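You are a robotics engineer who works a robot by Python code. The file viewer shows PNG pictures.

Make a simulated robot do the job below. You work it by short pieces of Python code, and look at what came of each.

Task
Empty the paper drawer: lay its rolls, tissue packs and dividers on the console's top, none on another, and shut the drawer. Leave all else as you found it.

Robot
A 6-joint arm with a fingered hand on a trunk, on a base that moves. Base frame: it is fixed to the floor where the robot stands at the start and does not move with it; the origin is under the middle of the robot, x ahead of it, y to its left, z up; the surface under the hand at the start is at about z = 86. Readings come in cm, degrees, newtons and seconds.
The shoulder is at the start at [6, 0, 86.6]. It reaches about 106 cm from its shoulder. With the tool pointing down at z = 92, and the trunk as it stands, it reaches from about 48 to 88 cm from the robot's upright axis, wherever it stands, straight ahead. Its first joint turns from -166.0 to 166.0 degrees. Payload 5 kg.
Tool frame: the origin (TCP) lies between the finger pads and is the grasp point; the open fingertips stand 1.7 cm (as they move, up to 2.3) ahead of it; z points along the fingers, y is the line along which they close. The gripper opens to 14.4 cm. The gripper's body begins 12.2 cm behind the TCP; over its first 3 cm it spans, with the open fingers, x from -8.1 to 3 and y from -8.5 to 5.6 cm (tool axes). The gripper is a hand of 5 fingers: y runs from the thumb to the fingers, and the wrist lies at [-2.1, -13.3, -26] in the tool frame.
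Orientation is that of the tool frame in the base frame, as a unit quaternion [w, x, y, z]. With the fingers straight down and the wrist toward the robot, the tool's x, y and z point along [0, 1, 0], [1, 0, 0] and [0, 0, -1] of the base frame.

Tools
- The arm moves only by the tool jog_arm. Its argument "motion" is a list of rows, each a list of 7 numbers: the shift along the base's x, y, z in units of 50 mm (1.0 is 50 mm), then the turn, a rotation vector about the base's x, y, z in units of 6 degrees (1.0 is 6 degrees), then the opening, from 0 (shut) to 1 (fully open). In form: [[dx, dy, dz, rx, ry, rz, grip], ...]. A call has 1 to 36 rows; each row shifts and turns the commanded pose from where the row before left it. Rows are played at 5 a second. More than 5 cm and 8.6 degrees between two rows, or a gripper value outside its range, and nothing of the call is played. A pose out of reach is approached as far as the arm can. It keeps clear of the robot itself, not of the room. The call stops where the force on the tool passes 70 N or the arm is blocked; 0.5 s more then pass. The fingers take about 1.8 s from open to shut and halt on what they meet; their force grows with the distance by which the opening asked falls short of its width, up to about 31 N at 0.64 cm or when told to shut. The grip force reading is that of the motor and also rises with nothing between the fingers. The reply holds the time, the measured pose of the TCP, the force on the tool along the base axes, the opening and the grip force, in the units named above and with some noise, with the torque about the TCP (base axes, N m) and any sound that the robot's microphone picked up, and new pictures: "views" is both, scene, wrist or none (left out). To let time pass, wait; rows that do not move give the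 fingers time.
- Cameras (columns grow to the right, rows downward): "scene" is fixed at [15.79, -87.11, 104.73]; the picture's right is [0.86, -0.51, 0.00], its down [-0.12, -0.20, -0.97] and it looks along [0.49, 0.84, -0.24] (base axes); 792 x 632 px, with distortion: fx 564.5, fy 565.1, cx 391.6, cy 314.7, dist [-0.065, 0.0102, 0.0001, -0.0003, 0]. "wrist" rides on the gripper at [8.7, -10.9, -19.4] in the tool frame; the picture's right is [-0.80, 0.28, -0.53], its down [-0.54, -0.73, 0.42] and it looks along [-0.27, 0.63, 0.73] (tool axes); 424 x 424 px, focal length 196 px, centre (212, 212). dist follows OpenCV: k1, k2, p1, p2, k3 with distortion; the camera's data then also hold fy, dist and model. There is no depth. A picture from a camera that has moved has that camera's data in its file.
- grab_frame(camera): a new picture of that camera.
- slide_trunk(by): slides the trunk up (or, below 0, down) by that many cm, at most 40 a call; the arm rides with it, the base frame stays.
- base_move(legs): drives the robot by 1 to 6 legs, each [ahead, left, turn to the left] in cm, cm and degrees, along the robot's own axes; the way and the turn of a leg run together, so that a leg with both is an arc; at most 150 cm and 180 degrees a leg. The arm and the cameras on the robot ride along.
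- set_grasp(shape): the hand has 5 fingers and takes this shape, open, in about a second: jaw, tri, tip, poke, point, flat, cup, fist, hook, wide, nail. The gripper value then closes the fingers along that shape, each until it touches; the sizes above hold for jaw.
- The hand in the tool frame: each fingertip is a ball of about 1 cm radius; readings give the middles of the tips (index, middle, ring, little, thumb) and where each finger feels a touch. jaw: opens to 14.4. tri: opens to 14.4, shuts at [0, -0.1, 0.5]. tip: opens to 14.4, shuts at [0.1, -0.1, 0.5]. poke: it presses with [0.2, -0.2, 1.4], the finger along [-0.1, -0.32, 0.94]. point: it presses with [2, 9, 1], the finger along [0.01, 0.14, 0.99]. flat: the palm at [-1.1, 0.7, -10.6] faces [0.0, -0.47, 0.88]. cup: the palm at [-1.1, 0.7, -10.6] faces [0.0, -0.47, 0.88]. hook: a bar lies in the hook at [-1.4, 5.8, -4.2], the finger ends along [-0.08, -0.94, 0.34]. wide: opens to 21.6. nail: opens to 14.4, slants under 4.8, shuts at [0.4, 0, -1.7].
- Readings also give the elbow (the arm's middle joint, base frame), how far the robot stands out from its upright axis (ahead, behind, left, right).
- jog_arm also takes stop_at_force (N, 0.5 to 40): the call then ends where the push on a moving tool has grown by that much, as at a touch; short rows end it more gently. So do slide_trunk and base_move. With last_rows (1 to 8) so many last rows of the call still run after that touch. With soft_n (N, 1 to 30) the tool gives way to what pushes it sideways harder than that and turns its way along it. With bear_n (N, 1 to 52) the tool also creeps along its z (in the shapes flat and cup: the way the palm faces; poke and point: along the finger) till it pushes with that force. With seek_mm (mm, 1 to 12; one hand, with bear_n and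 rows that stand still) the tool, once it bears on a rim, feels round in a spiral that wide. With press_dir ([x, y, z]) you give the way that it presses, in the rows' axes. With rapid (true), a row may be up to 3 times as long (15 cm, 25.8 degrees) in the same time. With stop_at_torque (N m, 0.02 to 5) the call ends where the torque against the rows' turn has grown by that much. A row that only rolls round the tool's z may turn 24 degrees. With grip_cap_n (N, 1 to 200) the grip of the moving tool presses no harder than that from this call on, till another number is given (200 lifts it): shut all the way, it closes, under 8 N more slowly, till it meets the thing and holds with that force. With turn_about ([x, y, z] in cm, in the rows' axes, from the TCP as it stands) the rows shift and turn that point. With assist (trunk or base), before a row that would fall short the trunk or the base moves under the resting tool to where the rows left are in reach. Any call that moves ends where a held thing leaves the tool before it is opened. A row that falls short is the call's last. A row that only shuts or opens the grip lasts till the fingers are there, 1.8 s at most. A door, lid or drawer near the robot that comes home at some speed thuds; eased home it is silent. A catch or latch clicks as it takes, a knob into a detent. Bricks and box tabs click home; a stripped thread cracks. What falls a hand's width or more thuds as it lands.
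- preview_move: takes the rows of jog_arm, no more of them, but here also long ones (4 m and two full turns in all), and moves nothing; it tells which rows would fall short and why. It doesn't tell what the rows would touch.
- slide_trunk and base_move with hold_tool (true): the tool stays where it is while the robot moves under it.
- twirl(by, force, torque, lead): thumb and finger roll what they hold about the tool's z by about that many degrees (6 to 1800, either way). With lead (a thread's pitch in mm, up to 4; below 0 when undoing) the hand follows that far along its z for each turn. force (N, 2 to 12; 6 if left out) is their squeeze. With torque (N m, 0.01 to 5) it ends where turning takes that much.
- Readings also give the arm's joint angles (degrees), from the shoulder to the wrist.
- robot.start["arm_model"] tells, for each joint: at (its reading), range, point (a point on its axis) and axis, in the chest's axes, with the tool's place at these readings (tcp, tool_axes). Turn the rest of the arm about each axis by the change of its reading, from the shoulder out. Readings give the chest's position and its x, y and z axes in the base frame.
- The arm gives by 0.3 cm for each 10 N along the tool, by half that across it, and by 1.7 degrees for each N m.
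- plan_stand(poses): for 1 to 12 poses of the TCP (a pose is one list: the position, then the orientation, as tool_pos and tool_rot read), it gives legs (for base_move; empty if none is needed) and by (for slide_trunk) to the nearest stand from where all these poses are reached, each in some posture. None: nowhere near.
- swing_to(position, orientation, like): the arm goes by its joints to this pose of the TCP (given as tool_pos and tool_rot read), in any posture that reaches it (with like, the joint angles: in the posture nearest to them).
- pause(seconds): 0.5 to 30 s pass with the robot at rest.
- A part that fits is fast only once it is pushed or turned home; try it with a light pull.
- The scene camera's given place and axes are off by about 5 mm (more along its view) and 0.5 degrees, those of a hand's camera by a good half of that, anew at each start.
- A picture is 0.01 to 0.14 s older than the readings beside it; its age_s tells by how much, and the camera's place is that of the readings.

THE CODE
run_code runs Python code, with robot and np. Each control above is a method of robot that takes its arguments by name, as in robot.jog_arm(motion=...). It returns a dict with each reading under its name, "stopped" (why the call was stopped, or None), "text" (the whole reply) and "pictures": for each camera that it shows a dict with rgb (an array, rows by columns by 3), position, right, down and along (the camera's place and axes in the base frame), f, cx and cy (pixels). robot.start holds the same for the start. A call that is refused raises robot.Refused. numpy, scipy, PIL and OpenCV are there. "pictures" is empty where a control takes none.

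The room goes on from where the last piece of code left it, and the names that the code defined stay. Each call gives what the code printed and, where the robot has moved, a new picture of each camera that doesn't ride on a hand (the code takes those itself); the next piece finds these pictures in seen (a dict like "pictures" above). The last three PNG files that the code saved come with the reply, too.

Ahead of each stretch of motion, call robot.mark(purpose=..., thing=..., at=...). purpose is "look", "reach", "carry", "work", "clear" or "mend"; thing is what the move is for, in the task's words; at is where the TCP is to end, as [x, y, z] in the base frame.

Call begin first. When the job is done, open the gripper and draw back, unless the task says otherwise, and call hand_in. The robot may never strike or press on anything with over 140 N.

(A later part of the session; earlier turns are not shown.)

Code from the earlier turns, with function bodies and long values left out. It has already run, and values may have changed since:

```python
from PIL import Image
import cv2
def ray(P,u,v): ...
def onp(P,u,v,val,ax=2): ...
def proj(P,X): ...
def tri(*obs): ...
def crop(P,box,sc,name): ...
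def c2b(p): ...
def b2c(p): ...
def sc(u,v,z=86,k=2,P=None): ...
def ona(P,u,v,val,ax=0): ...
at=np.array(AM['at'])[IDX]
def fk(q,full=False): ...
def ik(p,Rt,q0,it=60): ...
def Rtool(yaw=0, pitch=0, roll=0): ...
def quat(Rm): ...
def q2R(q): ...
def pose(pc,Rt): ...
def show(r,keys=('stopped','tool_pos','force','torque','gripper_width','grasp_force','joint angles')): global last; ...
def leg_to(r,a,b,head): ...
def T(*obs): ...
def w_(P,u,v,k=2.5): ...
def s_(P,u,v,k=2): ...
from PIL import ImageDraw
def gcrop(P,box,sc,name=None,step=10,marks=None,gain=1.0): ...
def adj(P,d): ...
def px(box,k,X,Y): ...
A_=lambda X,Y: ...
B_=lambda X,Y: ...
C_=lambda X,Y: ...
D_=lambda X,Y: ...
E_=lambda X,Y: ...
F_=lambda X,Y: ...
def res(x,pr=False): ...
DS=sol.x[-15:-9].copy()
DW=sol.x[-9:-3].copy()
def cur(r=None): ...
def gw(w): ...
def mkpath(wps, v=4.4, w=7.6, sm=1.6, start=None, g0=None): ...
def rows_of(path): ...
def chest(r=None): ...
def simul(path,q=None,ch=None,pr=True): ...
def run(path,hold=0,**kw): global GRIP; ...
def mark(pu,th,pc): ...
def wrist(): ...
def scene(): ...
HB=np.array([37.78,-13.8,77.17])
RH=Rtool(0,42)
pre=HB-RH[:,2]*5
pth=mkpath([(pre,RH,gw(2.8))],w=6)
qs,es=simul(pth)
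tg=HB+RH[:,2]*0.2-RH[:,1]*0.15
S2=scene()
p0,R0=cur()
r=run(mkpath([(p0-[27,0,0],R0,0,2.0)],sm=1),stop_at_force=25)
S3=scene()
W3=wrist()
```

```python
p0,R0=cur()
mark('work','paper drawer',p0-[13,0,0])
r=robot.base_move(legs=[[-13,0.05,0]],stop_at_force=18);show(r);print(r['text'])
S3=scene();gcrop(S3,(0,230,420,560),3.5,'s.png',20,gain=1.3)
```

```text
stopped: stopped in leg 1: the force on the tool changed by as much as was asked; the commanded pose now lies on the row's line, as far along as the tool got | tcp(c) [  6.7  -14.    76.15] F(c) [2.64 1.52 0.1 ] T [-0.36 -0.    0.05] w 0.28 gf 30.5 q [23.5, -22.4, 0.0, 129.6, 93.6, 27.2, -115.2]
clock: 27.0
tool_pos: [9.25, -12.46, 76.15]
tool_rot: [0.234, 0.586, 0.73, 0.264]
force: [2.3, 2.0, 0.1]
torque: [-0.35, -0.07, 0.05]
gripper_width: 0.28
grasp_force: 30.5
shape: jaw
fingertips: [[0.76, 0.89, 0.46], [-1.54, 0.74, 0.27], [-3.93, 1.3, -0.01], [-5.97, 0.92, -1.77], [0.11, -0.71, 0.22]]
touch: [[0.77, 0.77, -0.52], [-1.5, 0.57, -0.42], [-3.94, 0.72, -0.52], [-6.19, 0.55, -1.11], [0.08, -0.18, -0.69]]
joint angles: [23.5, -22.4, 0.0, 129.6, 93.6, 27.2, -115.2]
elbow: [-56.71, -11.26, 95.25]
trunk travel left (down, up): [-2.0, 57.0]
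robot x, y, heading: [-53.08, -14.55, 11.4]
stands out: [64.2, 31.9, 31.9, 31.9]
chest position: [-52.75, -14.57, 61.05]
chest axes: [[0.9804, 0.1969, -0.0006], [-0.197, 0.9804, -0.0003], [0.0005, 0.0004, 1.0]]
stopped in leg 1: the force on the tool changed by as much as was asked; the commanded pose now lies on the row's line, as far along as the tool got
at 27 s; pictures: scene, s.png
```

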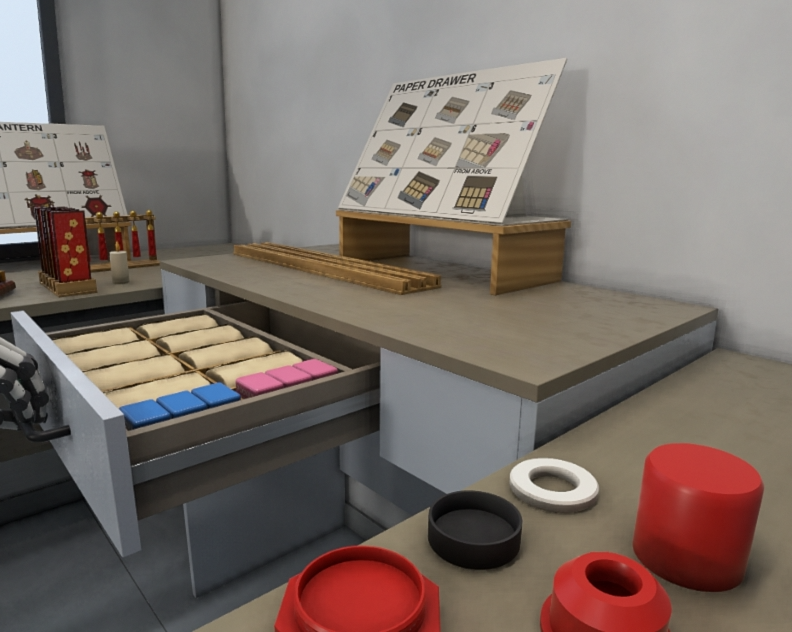

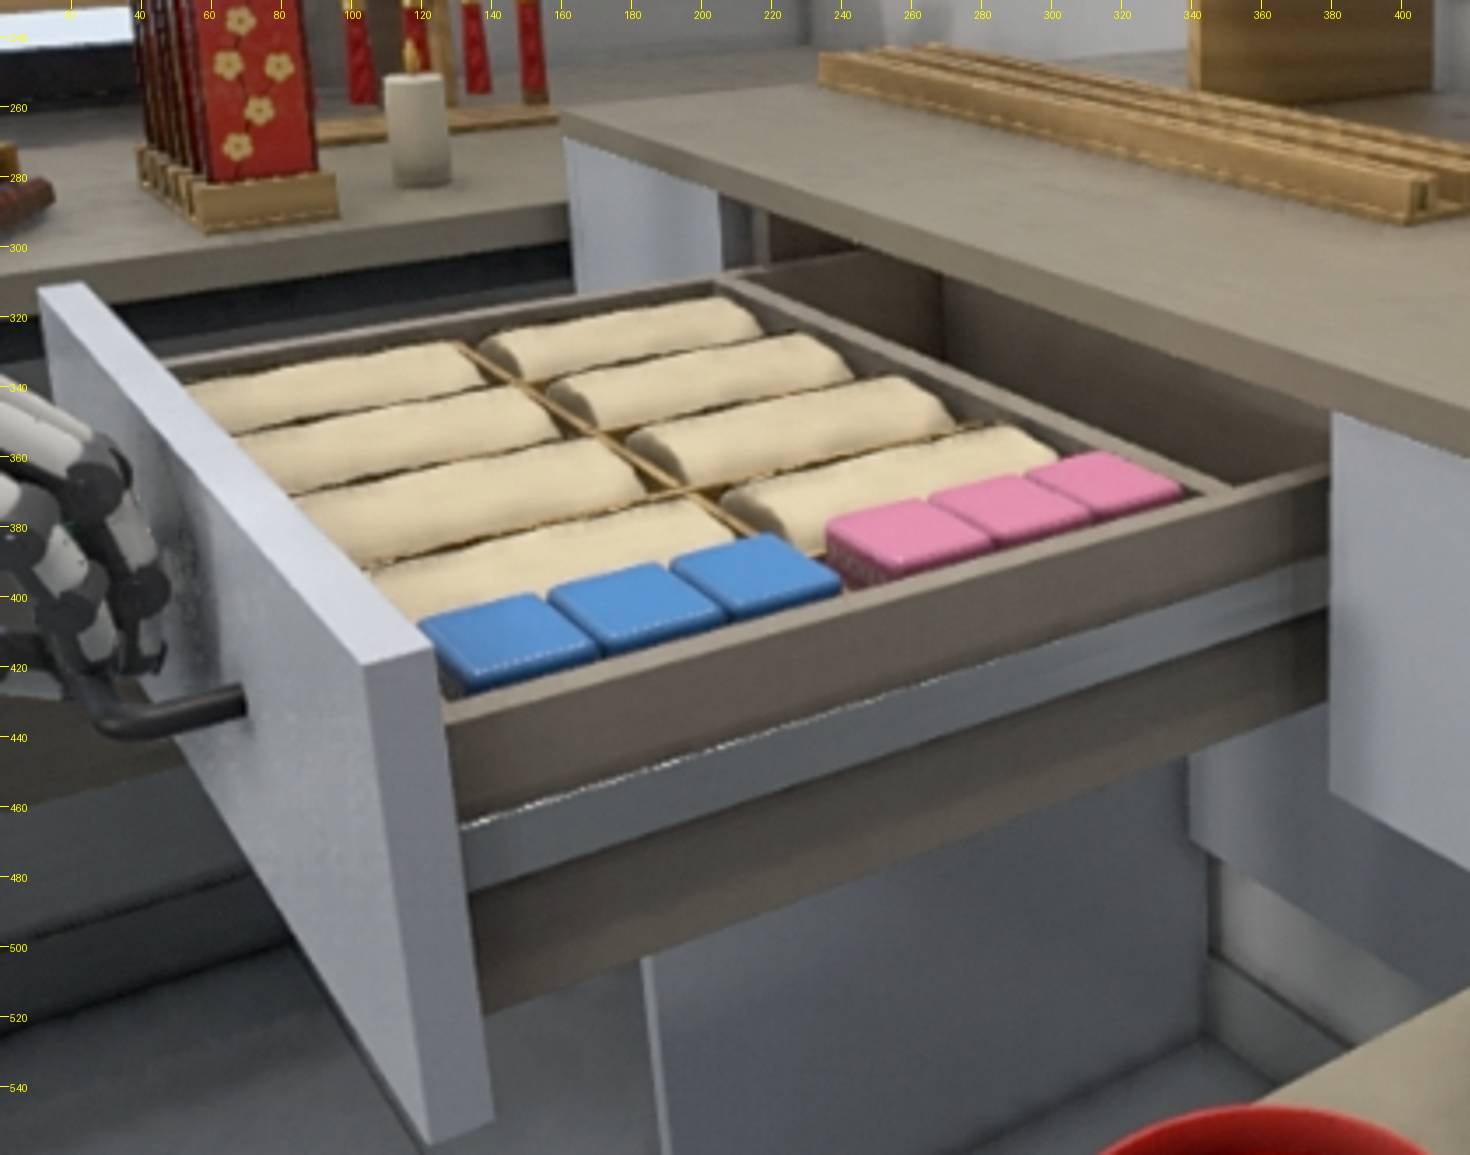

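```python
def avgcam(cam,n=6):
    Ps=[robot.grab_frame(camera=cam)['pictures'][cam] for _ in range(n)]
    P=dict(Ps[0]);P['rgb']=np.mean([p['rgb'] for p in Ps],0).round().astype(np.uint8)
    for k in ('position','right','down','along'): P[k]=np.mean([p[k] for p in Ps],0)
    return adj(P,DS if cam=='scene' else DW)
S3=avgcam('scene',8)
gcrop(S3,(40,300,220,440),8,'a.png',10,gain=1.3)
gcrop(S3,(180,300,390,420),7,'b.png',10,gain=1.3)
H_=lambda X,Y:px((0,230),3.5,X,Y)
for n,uv in dict(frontTR=H_(362,665),frontTRin=H_(433,647),frontBR=H_(428,1146)).items(): print(n,ona(S3,*uv,-39.8,1),ona(S3,*uv,84.2,2))
for n,uv in dict(sideT0=H_(445,728),sideT1=H_(1328,478),sideB0=H_(484,1015),sideB1=H_(1328,705)).items(): print(n,ona(S3,*uv,-38.5,1),ona(S3,*uv,-38,1))
```

```text
frontTR [  9.93 -39.8   84.  ] [  9.83 -40.26  84.2 ]
frontTRin [ 11.65 -39.8   84.  ] [ 11.52 -40.26  84.2 ]
frontBR [  9.9  -39.8   70.04] [  5.32 -59.89  84.2 ]
sideT0 [ 12.04 -38.5   81.14] [ 12.17 -38.    80.9 ]
sideT1 [ 42.66 -38.5   81.21] [ 43.09 -38.    80.98]
sideB0 [ 12.1  -38.5   72.46] [ 12.23 -38.    72.14]
sideB1 [ 42.74 -38.5   72.29] [ 43.18 -38.    71.97]
at 27 s; pictures: a.png, b.png
```

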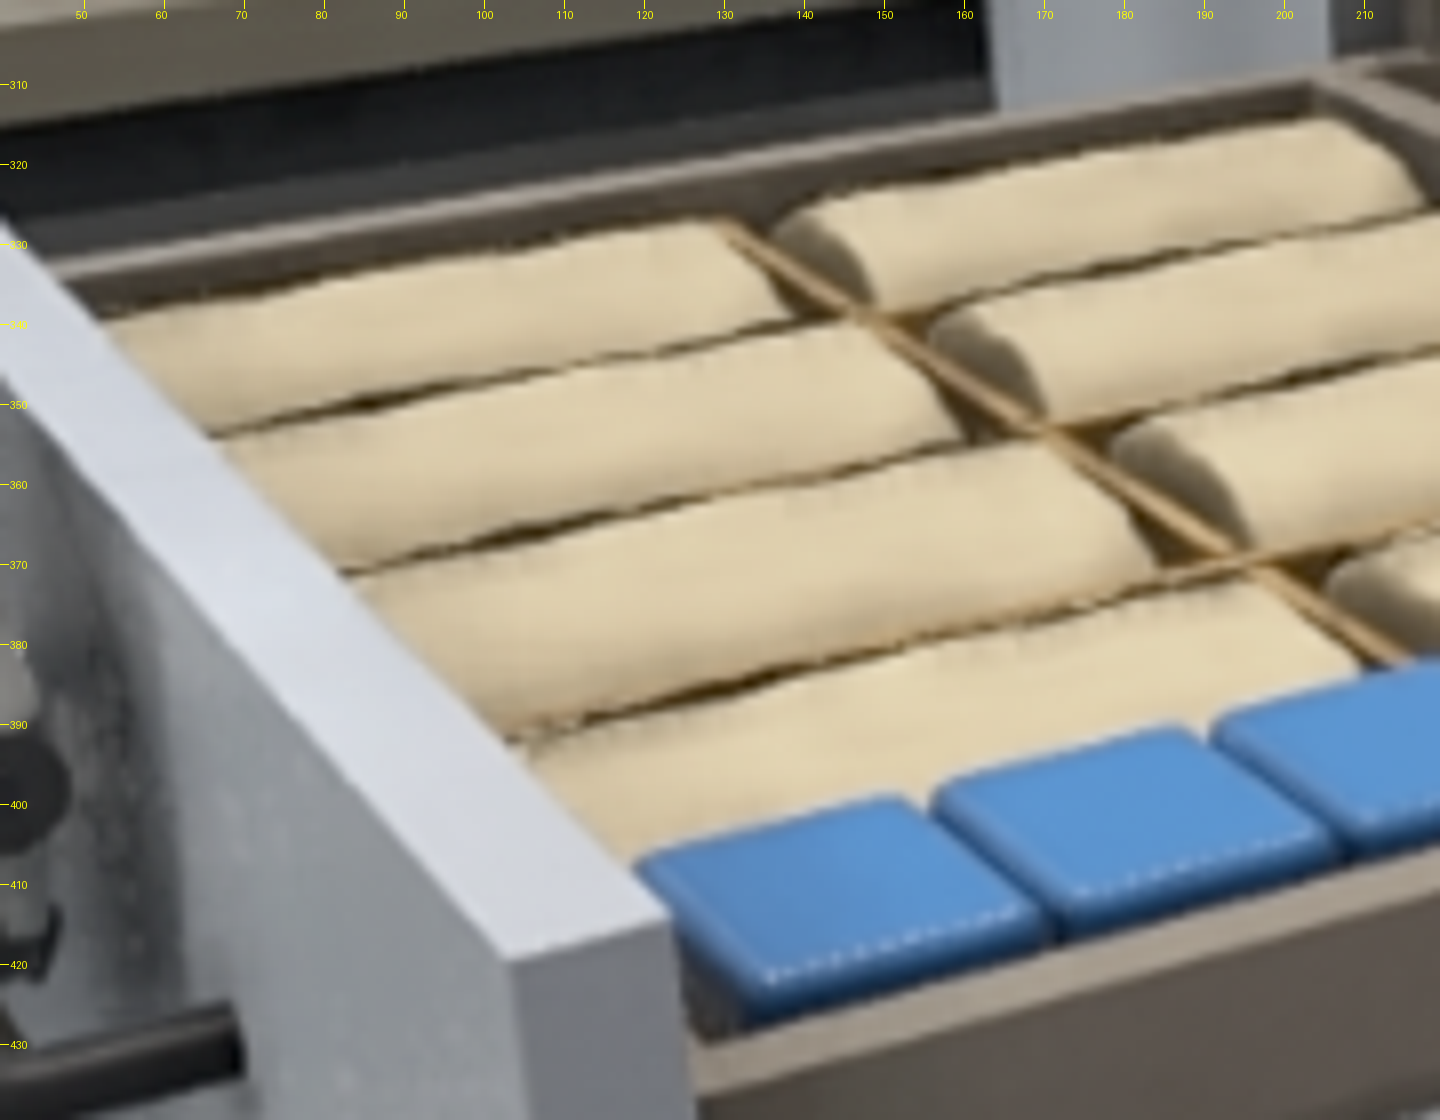

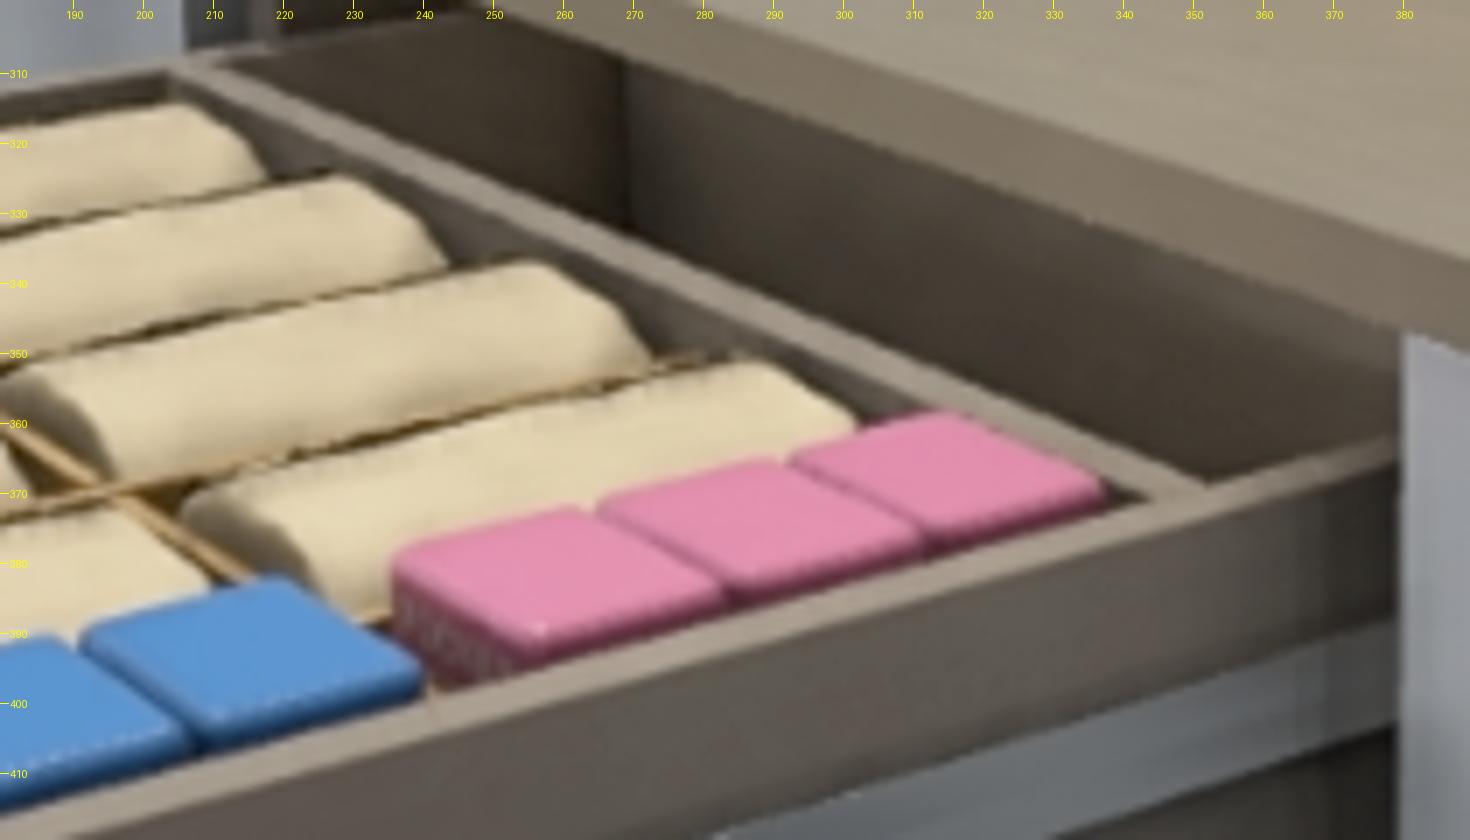

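```python
I_=lambda X,Y:px((40,300),8,X,Y);J_=lambda X,Y:px((180,300),7,X,Y)
for z in (80.7,81,81.3):
    print(z,'inner corner BL',ona(S3,*I_(1310,80),z,2),'inner BR',ona(S3,*J_(1150,497),z,2),'left inner',ona(S3,*I_(65,284),z,2),'right inner',ona(S3,*I_(700,1043),z,2),'right outer',ona(S3,*I_(700,1097),z,2),'part back',ona(S3,*J_(1210,484),z,2))
for b in (6,6.5,7): print('cross end',ona(S3,*I_(715,216),b,1))
for z in (78.5,79,79.5,80):
    print(z,[ona(S3,*uv,z,2)[:2] for uv in (I_(865,316),I_(1045,432),I_(1243,561),J_(425,700))],ona(S3,*J_(700,355),z,2)[:2])
for z in (80.5,81,81.5,82):
    print('pack',z,[ona(S3,*uv,z,2)[:2] for uv in (J_(392,556),J_(580,505),J_(730,592),J_(535,648),J_(945,409),J_(1108,484),I_(635,862),I_(755,1000))])
```

```text
80.7 inner corner BL [39.17  5.64 80.7 ] inner BR [ 39.14 -35.84  80.7 ] left inner [13.91  5.16 80.7 ] right inner [ 12.84 -35.92  80.7 ] right outer [ 12.37 -37.4   80.7 ] part back [ 40.39 -35.98  80.7 ]
81 inner corner BL [38.67  4.47 81.  ] inner BR [ 38.64 -36.5   81.  ] left inner [13.72  3.99 81.  ] right inner [ 12.66 -36.58  81.  ] right outer [ 12.2  -38.04  81.  ] part back [ 39.88 -36.65  81.  ]
81.3 inner corner BL [38.16  3.29 81.3 ] inner BR [ 38.14 -37.16  81.3 ] left inner [13.53  2.82 81.3 ] right inner [ 12.49 -37.25  81.3 ] right outer [ 12.03 -38.68  81.3 ] part back [ 39.36 -37.31  81.3 ]
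cross end [26.19  6.   79.72]
cross end [26.34  6.5  79.59]
cross end [26.48  7.   79.46]
78.5 [array([27.44,  0.95]), array([27.42, -8.7 ]), array([ 27.36, -17.76]), array([ 27.2 , -31.18])] [ 40.81 -17.6 ]
79 [array([26.89, -0.76]), array([ 26.87, -10.23]), array([ 26.81, -19.12]), array([ 26.66, -32.28])] [ 40.01 -18.96]
79.5 [array([26.34, -2.47]), array([ 26.33, -11.75]), array([ 26.27, -20.47]), array([ 26.12, -33.38])] [ 39.21 -20.31]
80 [array([25.8 , -4.18]), array([ 25.78, -13.28]), array([ 25.73, -21.83]), array([ 25.58, -34.48])] [ 38.41 -21.67]
pack 80.5 [array([ 27.6 , -29.44]), array([ 31.39, -29.23]), array([ 31.19, -34.62]), array([ 27.43, -34.75]), array([ 39.46, -28.94]), array([ 39.31, -34.36]), array([ 14.05, -29.34]), array([ 13.88, -34.67])]
pack 81 [array([ 27.01, -30.67]), array([ 30.71, -30.47]), array([ 30.52, -35.74]), array([ 26.84, -35.87]), array([ 38.63, -30.18]), array([ 38.48, -35.48]), array([ 13.73, -30.56]), array([ 13.57, -35.79])]
pack 81.5 [array([ 26.42, -31.9 ]), array([ 30.04, -31.7 ]), array([ 29.85, -36.86]), array([ 26.25, -36.98]), array([ 37.79, -31.41]), array([ 37.65, -36.61]), array([ 13.42, -31.79]), array([ 13.25, -36.91])]
pack 82 [array([ 25.82, -33.12]), array([ 29.37, -32.93]), array([ 29.19, -37.98]), array([ 25.66, -38.1 ]), array([ 36.95, -32.65]), array([ 36.81, -37.73]), array([ 13.1 , -33.02]), array([ 12.94, -38.03])]
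at 27 s; pictures: none, as the robot has not moved
```

```python
p0,R0=cur()
def prev(path):
    t=robot.preview_move(motion=rows_of(path)[:36])['text'];return t.split('fingertips')[0].strip()
pth=mkpath([(p0-RH[:,2]*2.5+[-0.3,0,0],R0,None),(p0+[-2,0,9],Rtool(0,25),None)],g0=gw(2.6))
simul(pth);print(prev(pth))
cp,cR=chest()
for sh in (86,92,100):
  for yaw in (90,-90,0):
    out=[]
    for (a,b,z) in [(15,1,79),(15,-33,79),(37,1,79),(37,-33,79),(26,-15,79),(50,-15,90),(50,-55,90),(50,25,90)]:
        q0=np.array([0,0,110,0,60,0.])
        q=at.copy()
        for f in np.linspace(0,1,6):
            q,e=ik(np.array([55,0,95-sh])*(1-f)+f*np.array([a+28,b+14,z-sh]),Rtool(yaw*f),q)
        out.append((q.round().astype(int).tolist(),round(e,1)))
    print(sh,yaw,out)
```

```text
n 5 maxerr 0.01 maxdq [ 0.98  2.91  8.91 28.24  8.34 26.43] min [  21.87  -25.24  104.58   19.32   26.92 -114.75] max [ 24.12 -19.43 129.37  93.32  45.16 -47.37] end [ 21.87 -19.43 104.58  19.32  45.16 -47.37]
would fall short: row 2, 3 (row 2: the arm would meet the robot's body; short by 2.3 cm and 3.0 degrees; another posture of the arm reaches the last pose; with assist the robot looks for a place from which the rows are in reach)
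86 90 [([-2, -4, 123, 19, 78, -129], np.float64(0.0)), ([40, 14, 102, -7, 109, -171], np.float64(0.0)), ([-2, 30, 79, 13, 88, -126], np.float64(0.0)), ([28, 46, 54, -9, 122, -160], np.float64(0.0)), ([16, 16, 99, 8, 94, -146], np.float64(0.0)), ([11, 59, 17, -9, 132, -138], np.float64(3.8)), ([37, 66, 9, -14, 140, -160], np.float64(16.5)), ([-19, 64, 10, 1, 106, -98], np.float64(5.9))]
86 -90 [([-39, 5, 113, -61, 106, 103], np.float64(0.0)), ([9, -10, 129, -63, 73, 82], np.float64(0.0)), ([-26, 34, 72, -69, 112, 85], np.float64(0.0)), ([6, 24, 89, -63, 82, 76], np.float64(0.0)), ([-15, 9, 109, -64, 92, 91], np.float64(0.0)), ([-10, 61, 12, -94, 141, 32], np.float64(0.2)), ([22, 55, 24, -64, 100, 36], np.float64(3.4)), ([-37, 68, 2, -82, 147, 64], np.float64(14.3))]
86 0 [([-29, -25, 142, -41, 40, 40], np.float64(0.0)), ([42, -16, 135, 27, 46, -80], np.float64(0.0)), ([-16, 9, 109, -29, 33, 22], np.float64(0.0)), ([25, 13, 103, 18, 38, -54], np.float64(0.0)), ([5, -11, 130, 0, 28, -18], np.float64(0.0)), ([3, 23, 73, -12, 54, -18], np.float64(0.0)), ([36, 54, 25, -1, 82, -61], np.float64(1.5)), ([-32, 49, 33, -43, 79, 12], np.float64(0.0))]
92 90 [([-2, 1, 127, 25, 69, -133], np.float64(0.0)), ([40, 18, 106, -3, 100, -170], np.float64(0.0)), ([-2, 33, 83, 17, 81, -128], np.float64(0.0)), ([28, 48, 59, -5, 113, -159], np.float64(0.0)), ([16, 20, 103, 12, 87, -148], np.float64(0.0)), ([11, 59, 25, -5, 123, -138], np.float64(1.9)), ([37, 63, 21, -9, 130, -159], np.float64(15.1)), ([-19, 61, 22, 5, 98, -100], np.float64(4.4))]
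92 -90 [([-39, 9, 117, -57, 96, 112], np.float64(0.0)), ([9, -5, 134, -64, 64, 92], np.float64(0.0)), ([-26, 37, 77, -65, 103, 92], np.float64(0.0)), ([6, 27, 93, -63, 75, 84], np.float64(0.0)), ([-15, 13, 112, -62, 84, 99], np.float64(0.0)), ([-10, 51, 37, -78, 120, 56], np.float64(0.0)), ([22, 71, 3, -68, 109, 29], np.float64(1.8)), ([-37, 69, 8, -79, 142, 69], np.float64(12.4))]
92 0 [([-29, -19, 147, -50, 29, 55], np.float64(0.0)), ([42, -11, 139, 40, 37, -89], np.float64(0.0)), ([-16, 13, 112, -34, 24, 32], np.float64(0.0)), ([25, 17, 107, 28, 30, -60], np.float64(0.0)), ([5, -6, 134, 8, 17, -20], np.float64(0.0)), ([3, 24, 80, -9, 45, -16], np.float64(0.0)), ([36, 62, 19, -1, 83, -62], np.float64(0.0)), ([-32, 46, 46, -41, 67, 21], np.float64(0.0))]
100 90 [([-2, 10, 130, 35, 59, -141], np.float64(0.0)), ([40, 25, 109, 3, 88, -170], np.float64(0.0)), ([-2, 39, 86, 23, 73, -132], np.float64(0.0)), ([28, 52, 63, 0, 103, -159], np.float64(0.0)), ([16, 27, 106, 18, 77, -150], np.float64(0.0)), ([11, 70, 14, -7, 125, -140], np.float64(0.3)), ([37, 78, 2, -16, 138, -163], np.float64(13.5)), ([-19, 77, 2, 2, 104, -100], np.float64(2.8))]
100 -90 [([-39, 17, 120, -54, 84, 122], np.float64(0.0)), ([9, 5, 137, -69, 54, 109], np.float64(0.0)), ([-26, 42, 80, -62, 94, 101], np.float64(0.0)), ([6, 33, 95, -64, 67, 94], np.float64(0.0)), ([-15, 21, 115, -61, 73, 110], np.float64(0.0)), ([-10, 51, 49, -70, 107, 70], np.float64(0.0)), ([22, 72, 12, -65, 99, 38], np.float64(0.0)), ([-37, 68, 21, -69, 128, 82], np.float64(10.7))]
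100 0 [([-29, -8, 147, -84, 20, 97], np.float64(5.0)), ([42, 0, 143, 66, 29, -114], np.float64(0.0)), ([-16, 21, 115, -53, 14, 58], np.float64(0.0)), ([25, 24, 110, 47, 22, -76], np.float64(0.0)), ([5, 4, 138, 70, 4, -76], np.float64(0.0)), ([3, 28, 87, -5, 33, -14], np.float64(0.0)), ([36, 56, 40, 8, 65, -63], np.float64(0.0)), ([-32, 47, 56, -40, 55, 30], np.float64(0.0))]
at 27 s; pictures: scene
```

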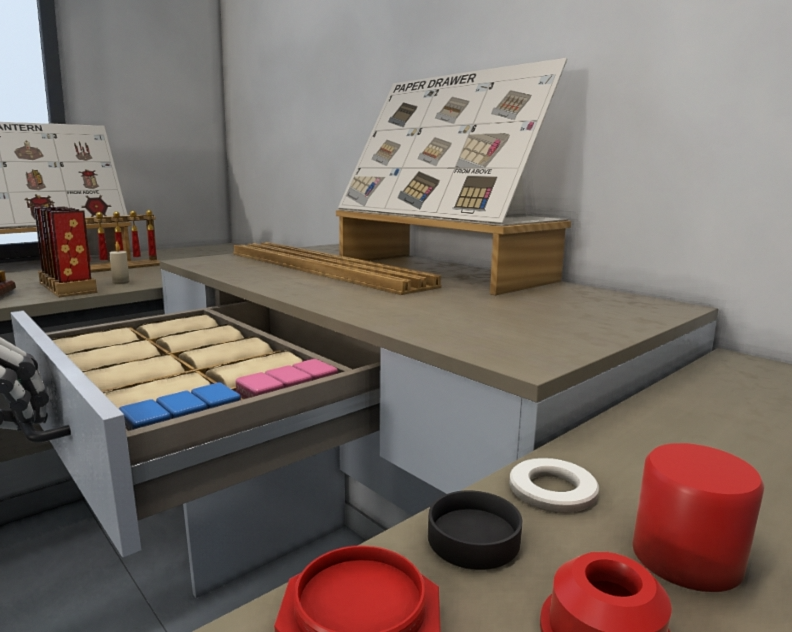

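```python
for wps in ([(p0+[-1.0,0,1.3],Rtool(0,38),None),(p0+[-1.8,0,5],Rtool(0,30),None),(p0+[-1,0,12],Rtool(0,15),None)],
            [(p0+[-0.9,0,1.3],Rtool(0,37),None),(p0+[-1.5,0,5],Rtool(0,28),None),(p0+[-1,0,12],Rtool(0,10),None)]):
    pth=mkpath(wps,g0=gw(2.6),w=5,sm=1)
    simul(pth);print(prev(pth))
```

```text
n 7 maxerr 0.01 maxdq [ 1.05  4.18  9.07 23.75  9.64 24.19] min [  19.31  -23.63   86.81    1.14   26.13 -114.75] max [ 23.44 -10.12 129.37  93.32  63.6  -40.13] end [ 19.31 -10.12  86.81   1.14  63.6  -40.13]
every row is in reach
n 8 maxerr 0.01 maxdq [ 0.98  4.36  8.87 23.    9.85 23.66] min [  18.37  -23.11   80.61   -4.85   26.02 -114.75] max [ 23.34  -6.21 129.37  93.32  71.62 -39.76] end [ 18.37  -6.21  80.61  -4.85  71.62 -39.76]
every row is in reach
at 27 s; pictures: scene
```

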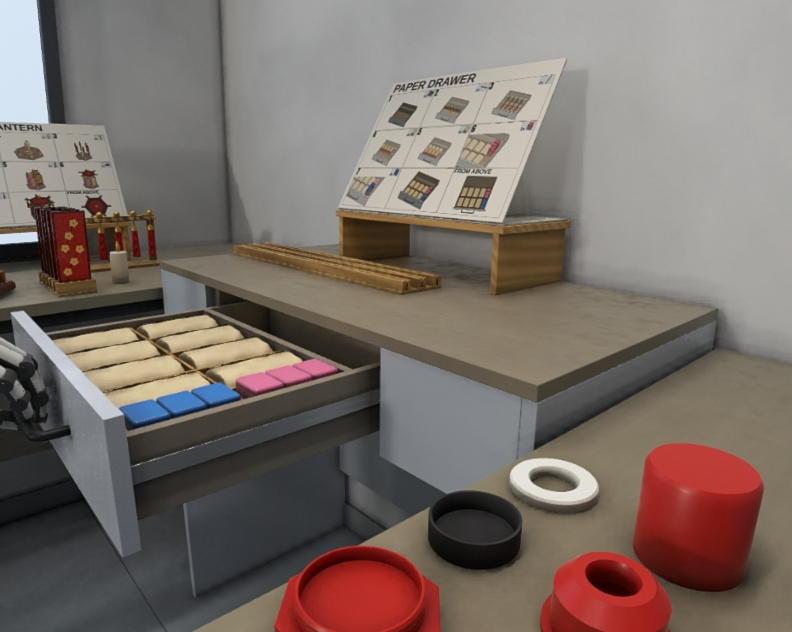

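```python
p0,R0=cur()
end=p0+[0.5,0,16]
mark('clear','handle of the paper drawer',end)
pth=mkpath([(p0+[-0.4,0,0.3],R0,gw(2.4),0.25),(p0+[-1.1,0,1.4],Rtool(0,38),None),(p0+[-1.8,0,5],Rtool(0,30),None),(p0+[-1,0,12],Rtool(0,15),None),(end,Rtool(0,0),None)],w=5.5,sm=1)
t=prev(pth);print(t)
if t.startswith('every'):
    r=run(pth)
    mark('reach','contents of the paper drawer',[33,-20,92])
    r=robot.slide_trunk(by=30,hold_tool=True);show(r)
    W4=avgcam('wrist',4);gcrop(W4,(0,0,424,424),2.5,'w.png',20)
```

```text
every row is in reach
stopped: None | tcp(c) [  7.26 -13.9   92.11] F(c) [-0.82 -0.55 -0.1 ] T [-0.01  0.01  0.01] w 2.49 gf 0.0 q [16.0, 9.1, 0.0, 52.8, -20.8, 98.4, -42.9]
stopped: None | tcp(c) [  7.22 -13.91  92.08] F(c) [-0.45 -0.22  0.1 ] T [ 0.    0.   -0.02] w 2.49 gf 0.1 q [16.1, -0.7, 0.0, 107.8, 4.1, 43.8, -35.5]
at 35 s; pictures: scene, w.png
```

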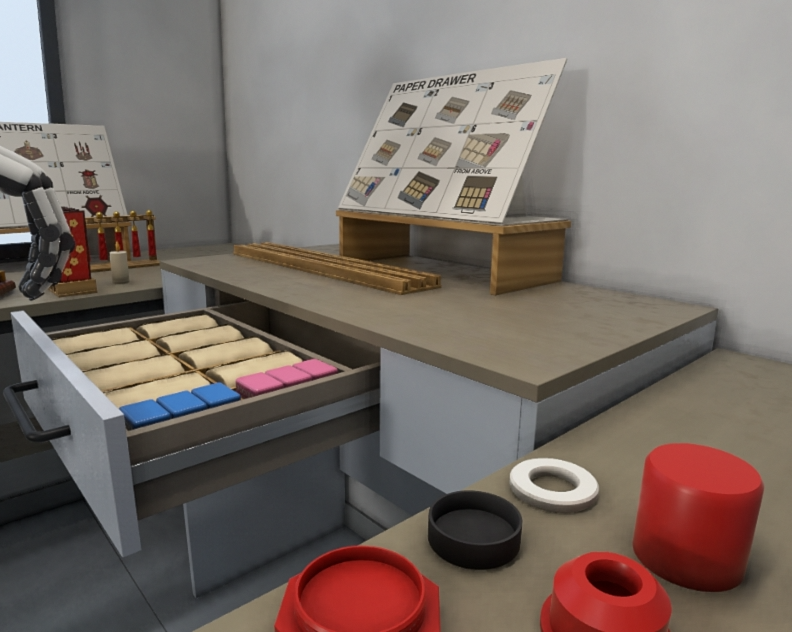

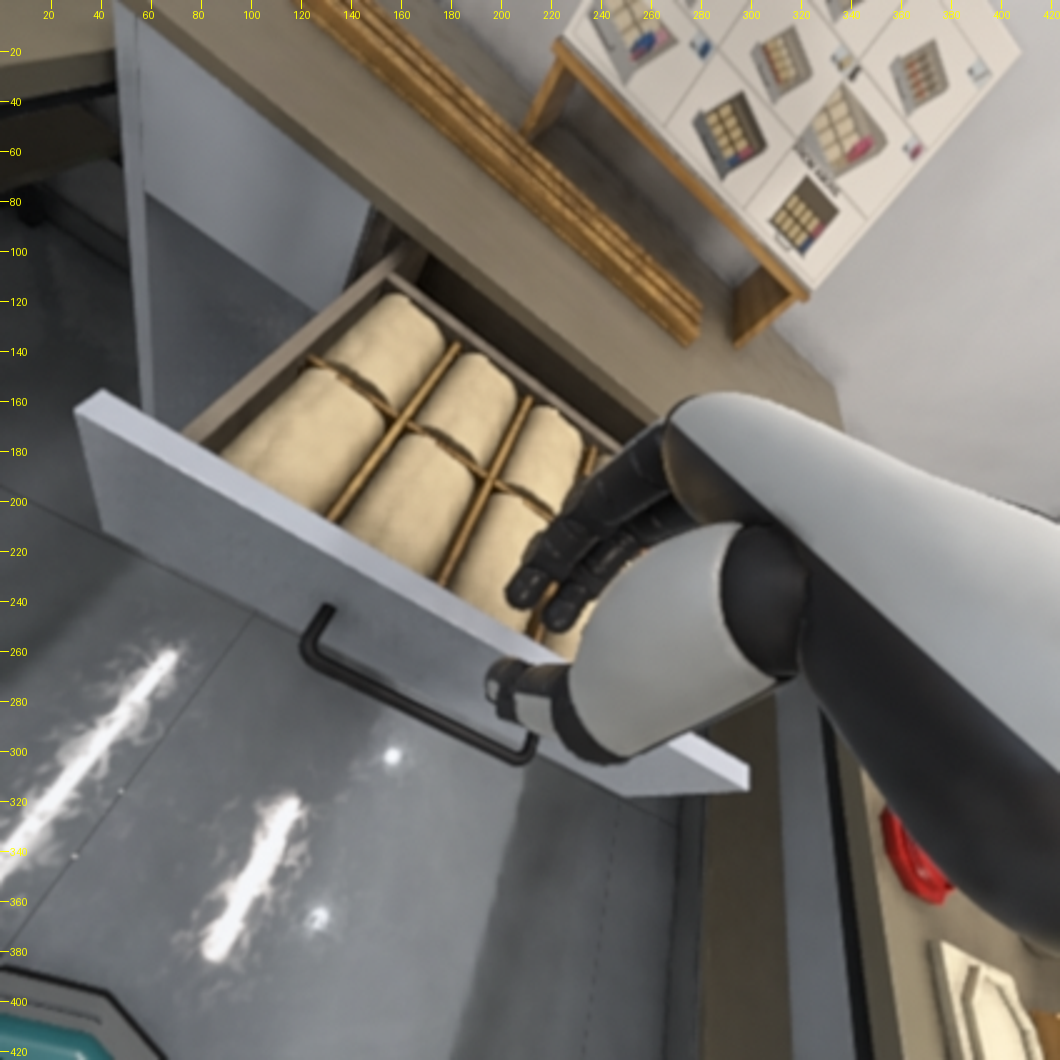

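```python
L=leg_to(last,-27,-15,0);print(L)
r=robot.base_move(legs=[L]);show(r);print(chest()[0])
W5=avgcam('wrist',6);gcrop(W5,(0,0,424,424),3,'w.png',20)
```

```text
[27.496143017507265, -10.903440552857106, -0.3560037139689444]
stopped: None | tcp(c) [ 34.61 -25.15  92.3 ] F(c) [-0.28  0.16  1.1 ] T [-0.02 -0.06 -0.01] w 2.49 gf 0.0 q [16.2, -0.8, 0.0, 107.8, 4.1, 44.0, -35.5]
[-26.83 -15.16  91.08]
at 37 s; pictures: scene, w.png
```

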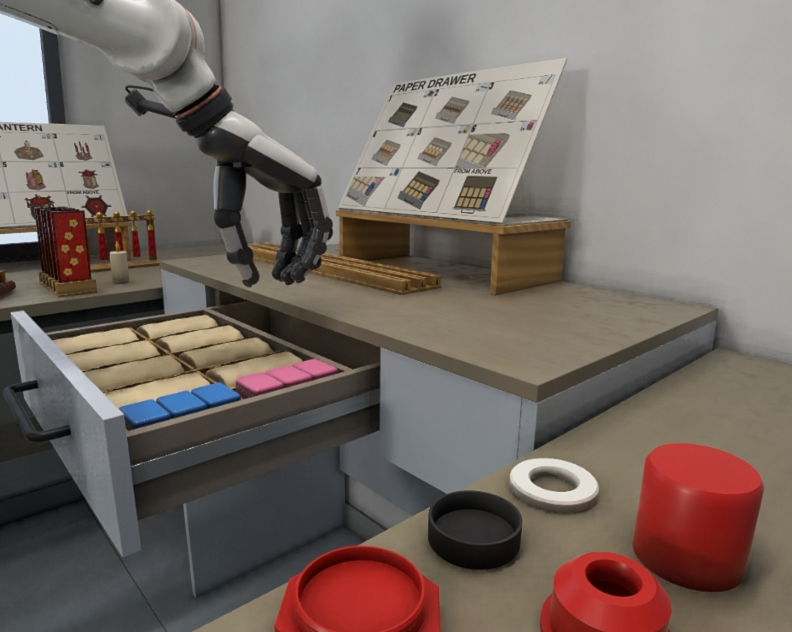

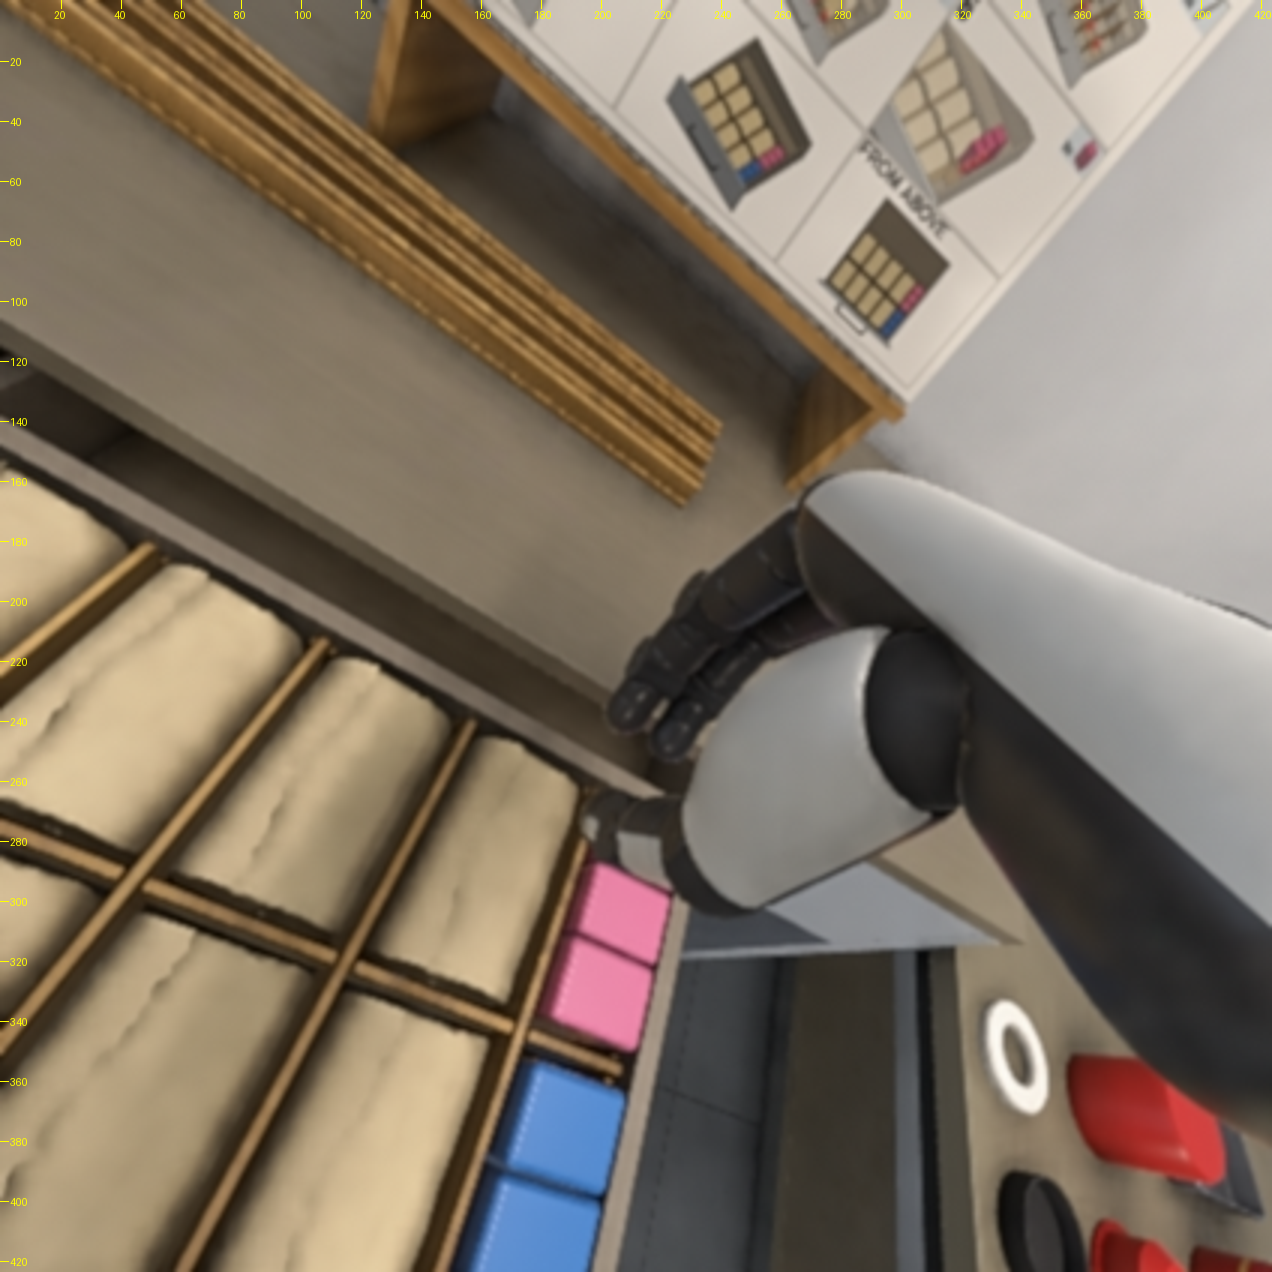

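```python
def plan(P,z,ar=(8,44),br=(10,-42),k=28,name=None,gain=1.2,step=2,marks=None):
    # top view: up = +a, left = +b
    H=int((ar[1]-ar[0])*k);Wd=int((br[0]-br[1])*k)
    aa=ar[1]-(np.arange(H)+.5)/k;bb=br[0]-(np.arange(Wd)+.5)/k
    B,A=np.meshgrid(bb,aa);X=c2b(np.stack([A.ravel(),B.ravel(),np.full(A.size,z)],1))
    uv=proj(P,X).astype(np.float32);dep=(X-P['position'])@P['along'];uv[dep<1]=-10
    im=cv2.remap(P['rgb'],uv[:,0].reshape(H,Wd),uv[:,1].reshape(H,Wd),cv2.INTER_CUBIC)
    im=Image.fromarray((255*(im/255.)**(1/gain)).astype(np.uint8));d=ImageDraw.Draw(im)
    for a in range(int(np.ceil(ar[0]/step))*step,int(ar[1])+1,step):
        Y=(ar[1]-a)*k;d.line([(0,Y),(10,Y)],fill=(255,255,0));d.text((12,Y-5),str(a),fill=(255,255,0))
        for b in range(int(np.ceil(br[1]/step))*step,int(br[0])+1,step):
            X_=(br[0]-b)*k;d.point([(X_,Y),(X_+1,Y),(X_,Y+1),(X_+1,Y+1)],fill=(0,255,255))
    for b in range(int(np.ceil(br[1]/step))*step,int(br[0])+1,step):
        X_=(br[0]-b)*k;d.line([(X_,0),(X_,10)],fill=(255,255,0));d.text((X_-8,12),str(b),fill=(255,255,0))
    for m in (marks if marks is not None else []):
        X_,Y=(br[0]-m[1])*k,(ar[1]-m[0])*k;d.line([(X_-6,Y),(X_+6,Y)],fill=(0,255,0));d.line([(X_,Y-6),(X_,Y+6)],fill=(0,255,0))
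    if name: im.save(name)
    return im
plan(W5,79.7,name='a.png');plan(W4,79.7,name='b.png')
K_=lambda X,Y:px((0,0),3,X,Y)
print('x2',T((W5,*K_(138,878)),(S3,*I_(1045,432)),(W4,*E_(490,479))))
print('x3',T((W5,*K_(345,966)),(S3,*I_(1243,561))))
print('x1',T((S3,*I_(865,316)),(W4,*E_(399,420))))
print('end1',T((W5,*K_(150,545)),(W4,*E_(457,343))),'end2',T((W5,*K_(322,640)),(W4,*E_(529,397))))
print('pink',T((W5,*K_(638,1051)),(S3,*J_(535,648))),T((W5,*K_(548,1013)),(S3,*J_(392,556))))
print('blue',T((W5,*K_(626,1093)),(S3,*J_(425,665))),T((W5,*K_(535,1059)),(S3,*J_(280,574))))
print(b2c(W5['position']))
```

```text
x2 (array([ 26.25, -11.88,  79.48]), [0.1, 0.06, 0.1])
x3 (array([ 26.03, -20.93,  79.67]), [0.05, 0.05])
x1 (array([26.2 , -2.6 , 79.45]), [0.14, 0.14])
end1 (array([39.12, -2.75, 79.56]), [0.08, 0.08]) end2 (array([ 38.97, -11.74,  79.69]), [0.06, 0.06])
pink (array([ 26.97, -35.69,  80.93]), [0.03, 0.03]) (array([ 27.1 , -30.38,  80.88]), [0.04, 0.04])
blue (array([ 25.17, -35.47,  81.04]), [0.04, 0.04]) (array([ 25.17, -30.34,  81.04]), [0.03, 0.03])
[ 23.8  -16.58 111.57]
at 37 s; pictures: a.png, b.png
```

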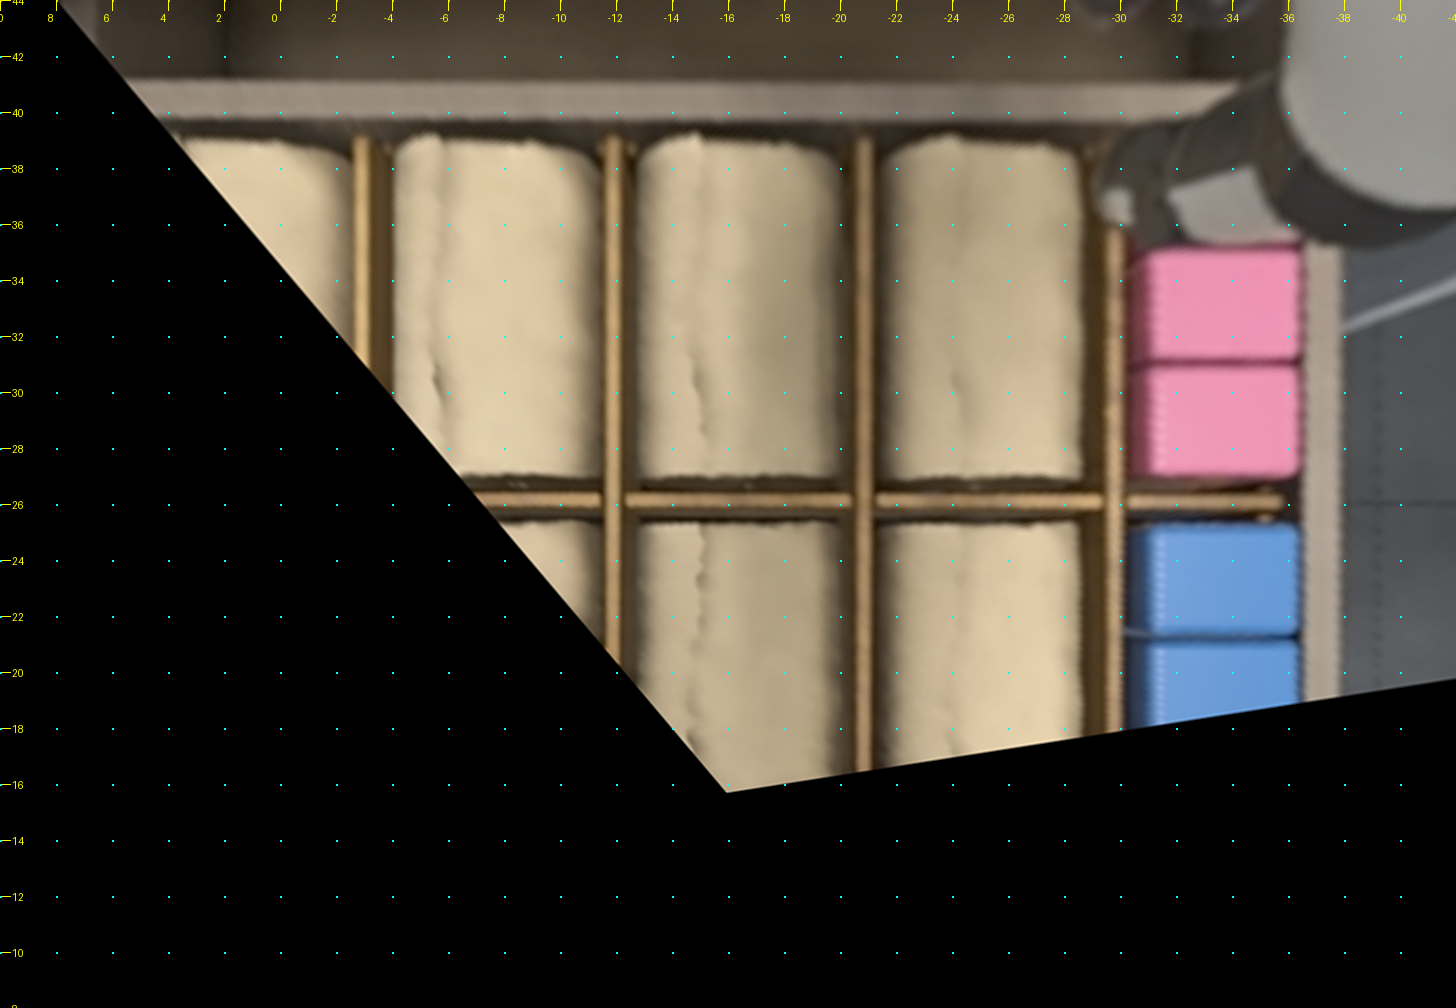

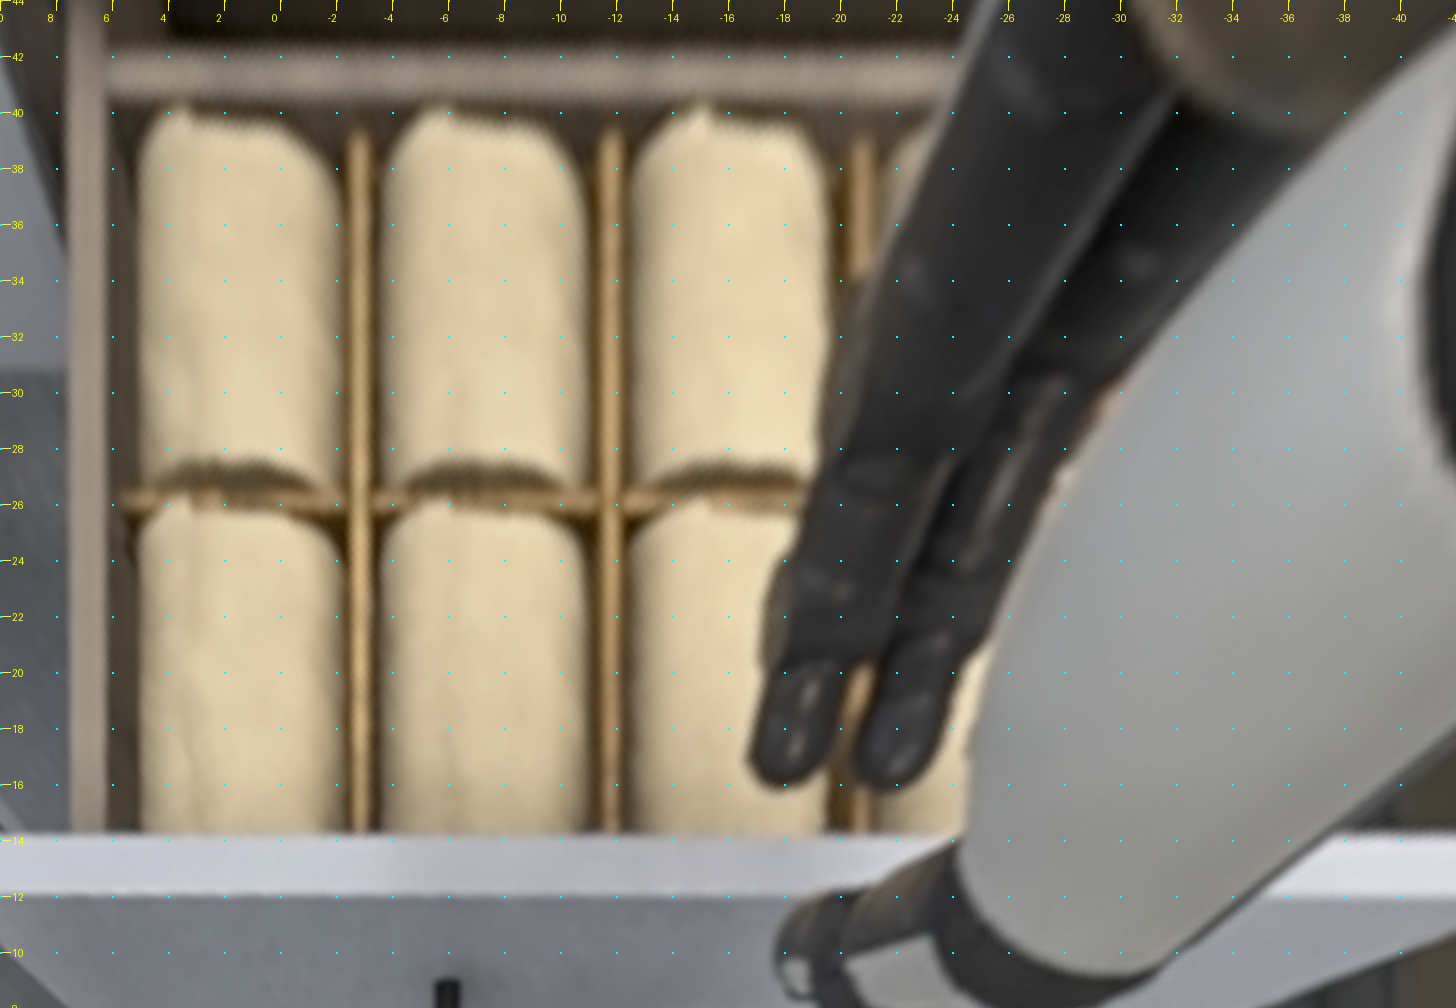

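```python
def elev(P,val,ax,hr,zr,k=40,name=None,gain=1.3,step=1):
    H=int((zr[1]-zr[0])*k);Wd=int(abs(hr[0]-hr[1])*k);sg=np.sign(hr[1]-hr[0])
    zz=zr[1]-(np.arange(H)+.5)/k;hh=hr[0]+sg*(np.arange(Wd)+.5)/k
    B,Z=np.meshgrid(hh,zz);V=np.full(B.size,val)
    X=c2b(np.stack([V,B.ravel(),Z.ravel()] if ax==0 else [B.ravel(),V,Z.ravel()],1))
    uv=proj(P,X).astype(np.float32)
    im=cv2.remap(P['rgb'],uv[:,0].reshape(H,Wd),uv[:,1].reshape(H,Wd),cv2.INTER_CUBIC)
    im=Image.fromarray((255*(im/255.)**(1/gain)).astype(np.uint8));d=ImageDraw.Draw(im)
    for z in range(int(np.ceil(zr[0])),int(zr[1])+1,step):
        Y=(zr[1]-z)*k;d.text((2,Y-5),str(z),fill=(255,255,0))
        for h in range(int(np.ceil(min(hr))),int(max(hr))+1,step):
            X_=(h-hr[0])*sg*k;d.point([(X_,Y),(X_+1,Y),(X_,Y+1),(X_+1,Y+1)],fill=(0,255,255))
            if z==int(zr[1]) and h%2==0: d.text((X_-8,12),str(h),fill=(255,255,0))
    if name: im.save(name)
    return im
S5=avgcam('scene',10)
a=elev(S5,27.0,0,(7,-38),(76,84),34);b=elev(W4,27.0,0,(7,-38),(76,84),34);c=elev(S5,38.8,0,(7,-38),(76,84),34);d=elev(W5,38.8,0,(7,-38),(76,84),34)
im=Image.new('RGB',(a.width,a.height*4));[im.paste(x,(0,i*a.height)) for i,x in enumerate((a,b,c,d))];im.save('a.png')
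gcrop(W5,(120,250,260,424),7,'b.png',10,gain=1.3)
```

```text
at 37 s; pictures: a.png, b.png
```

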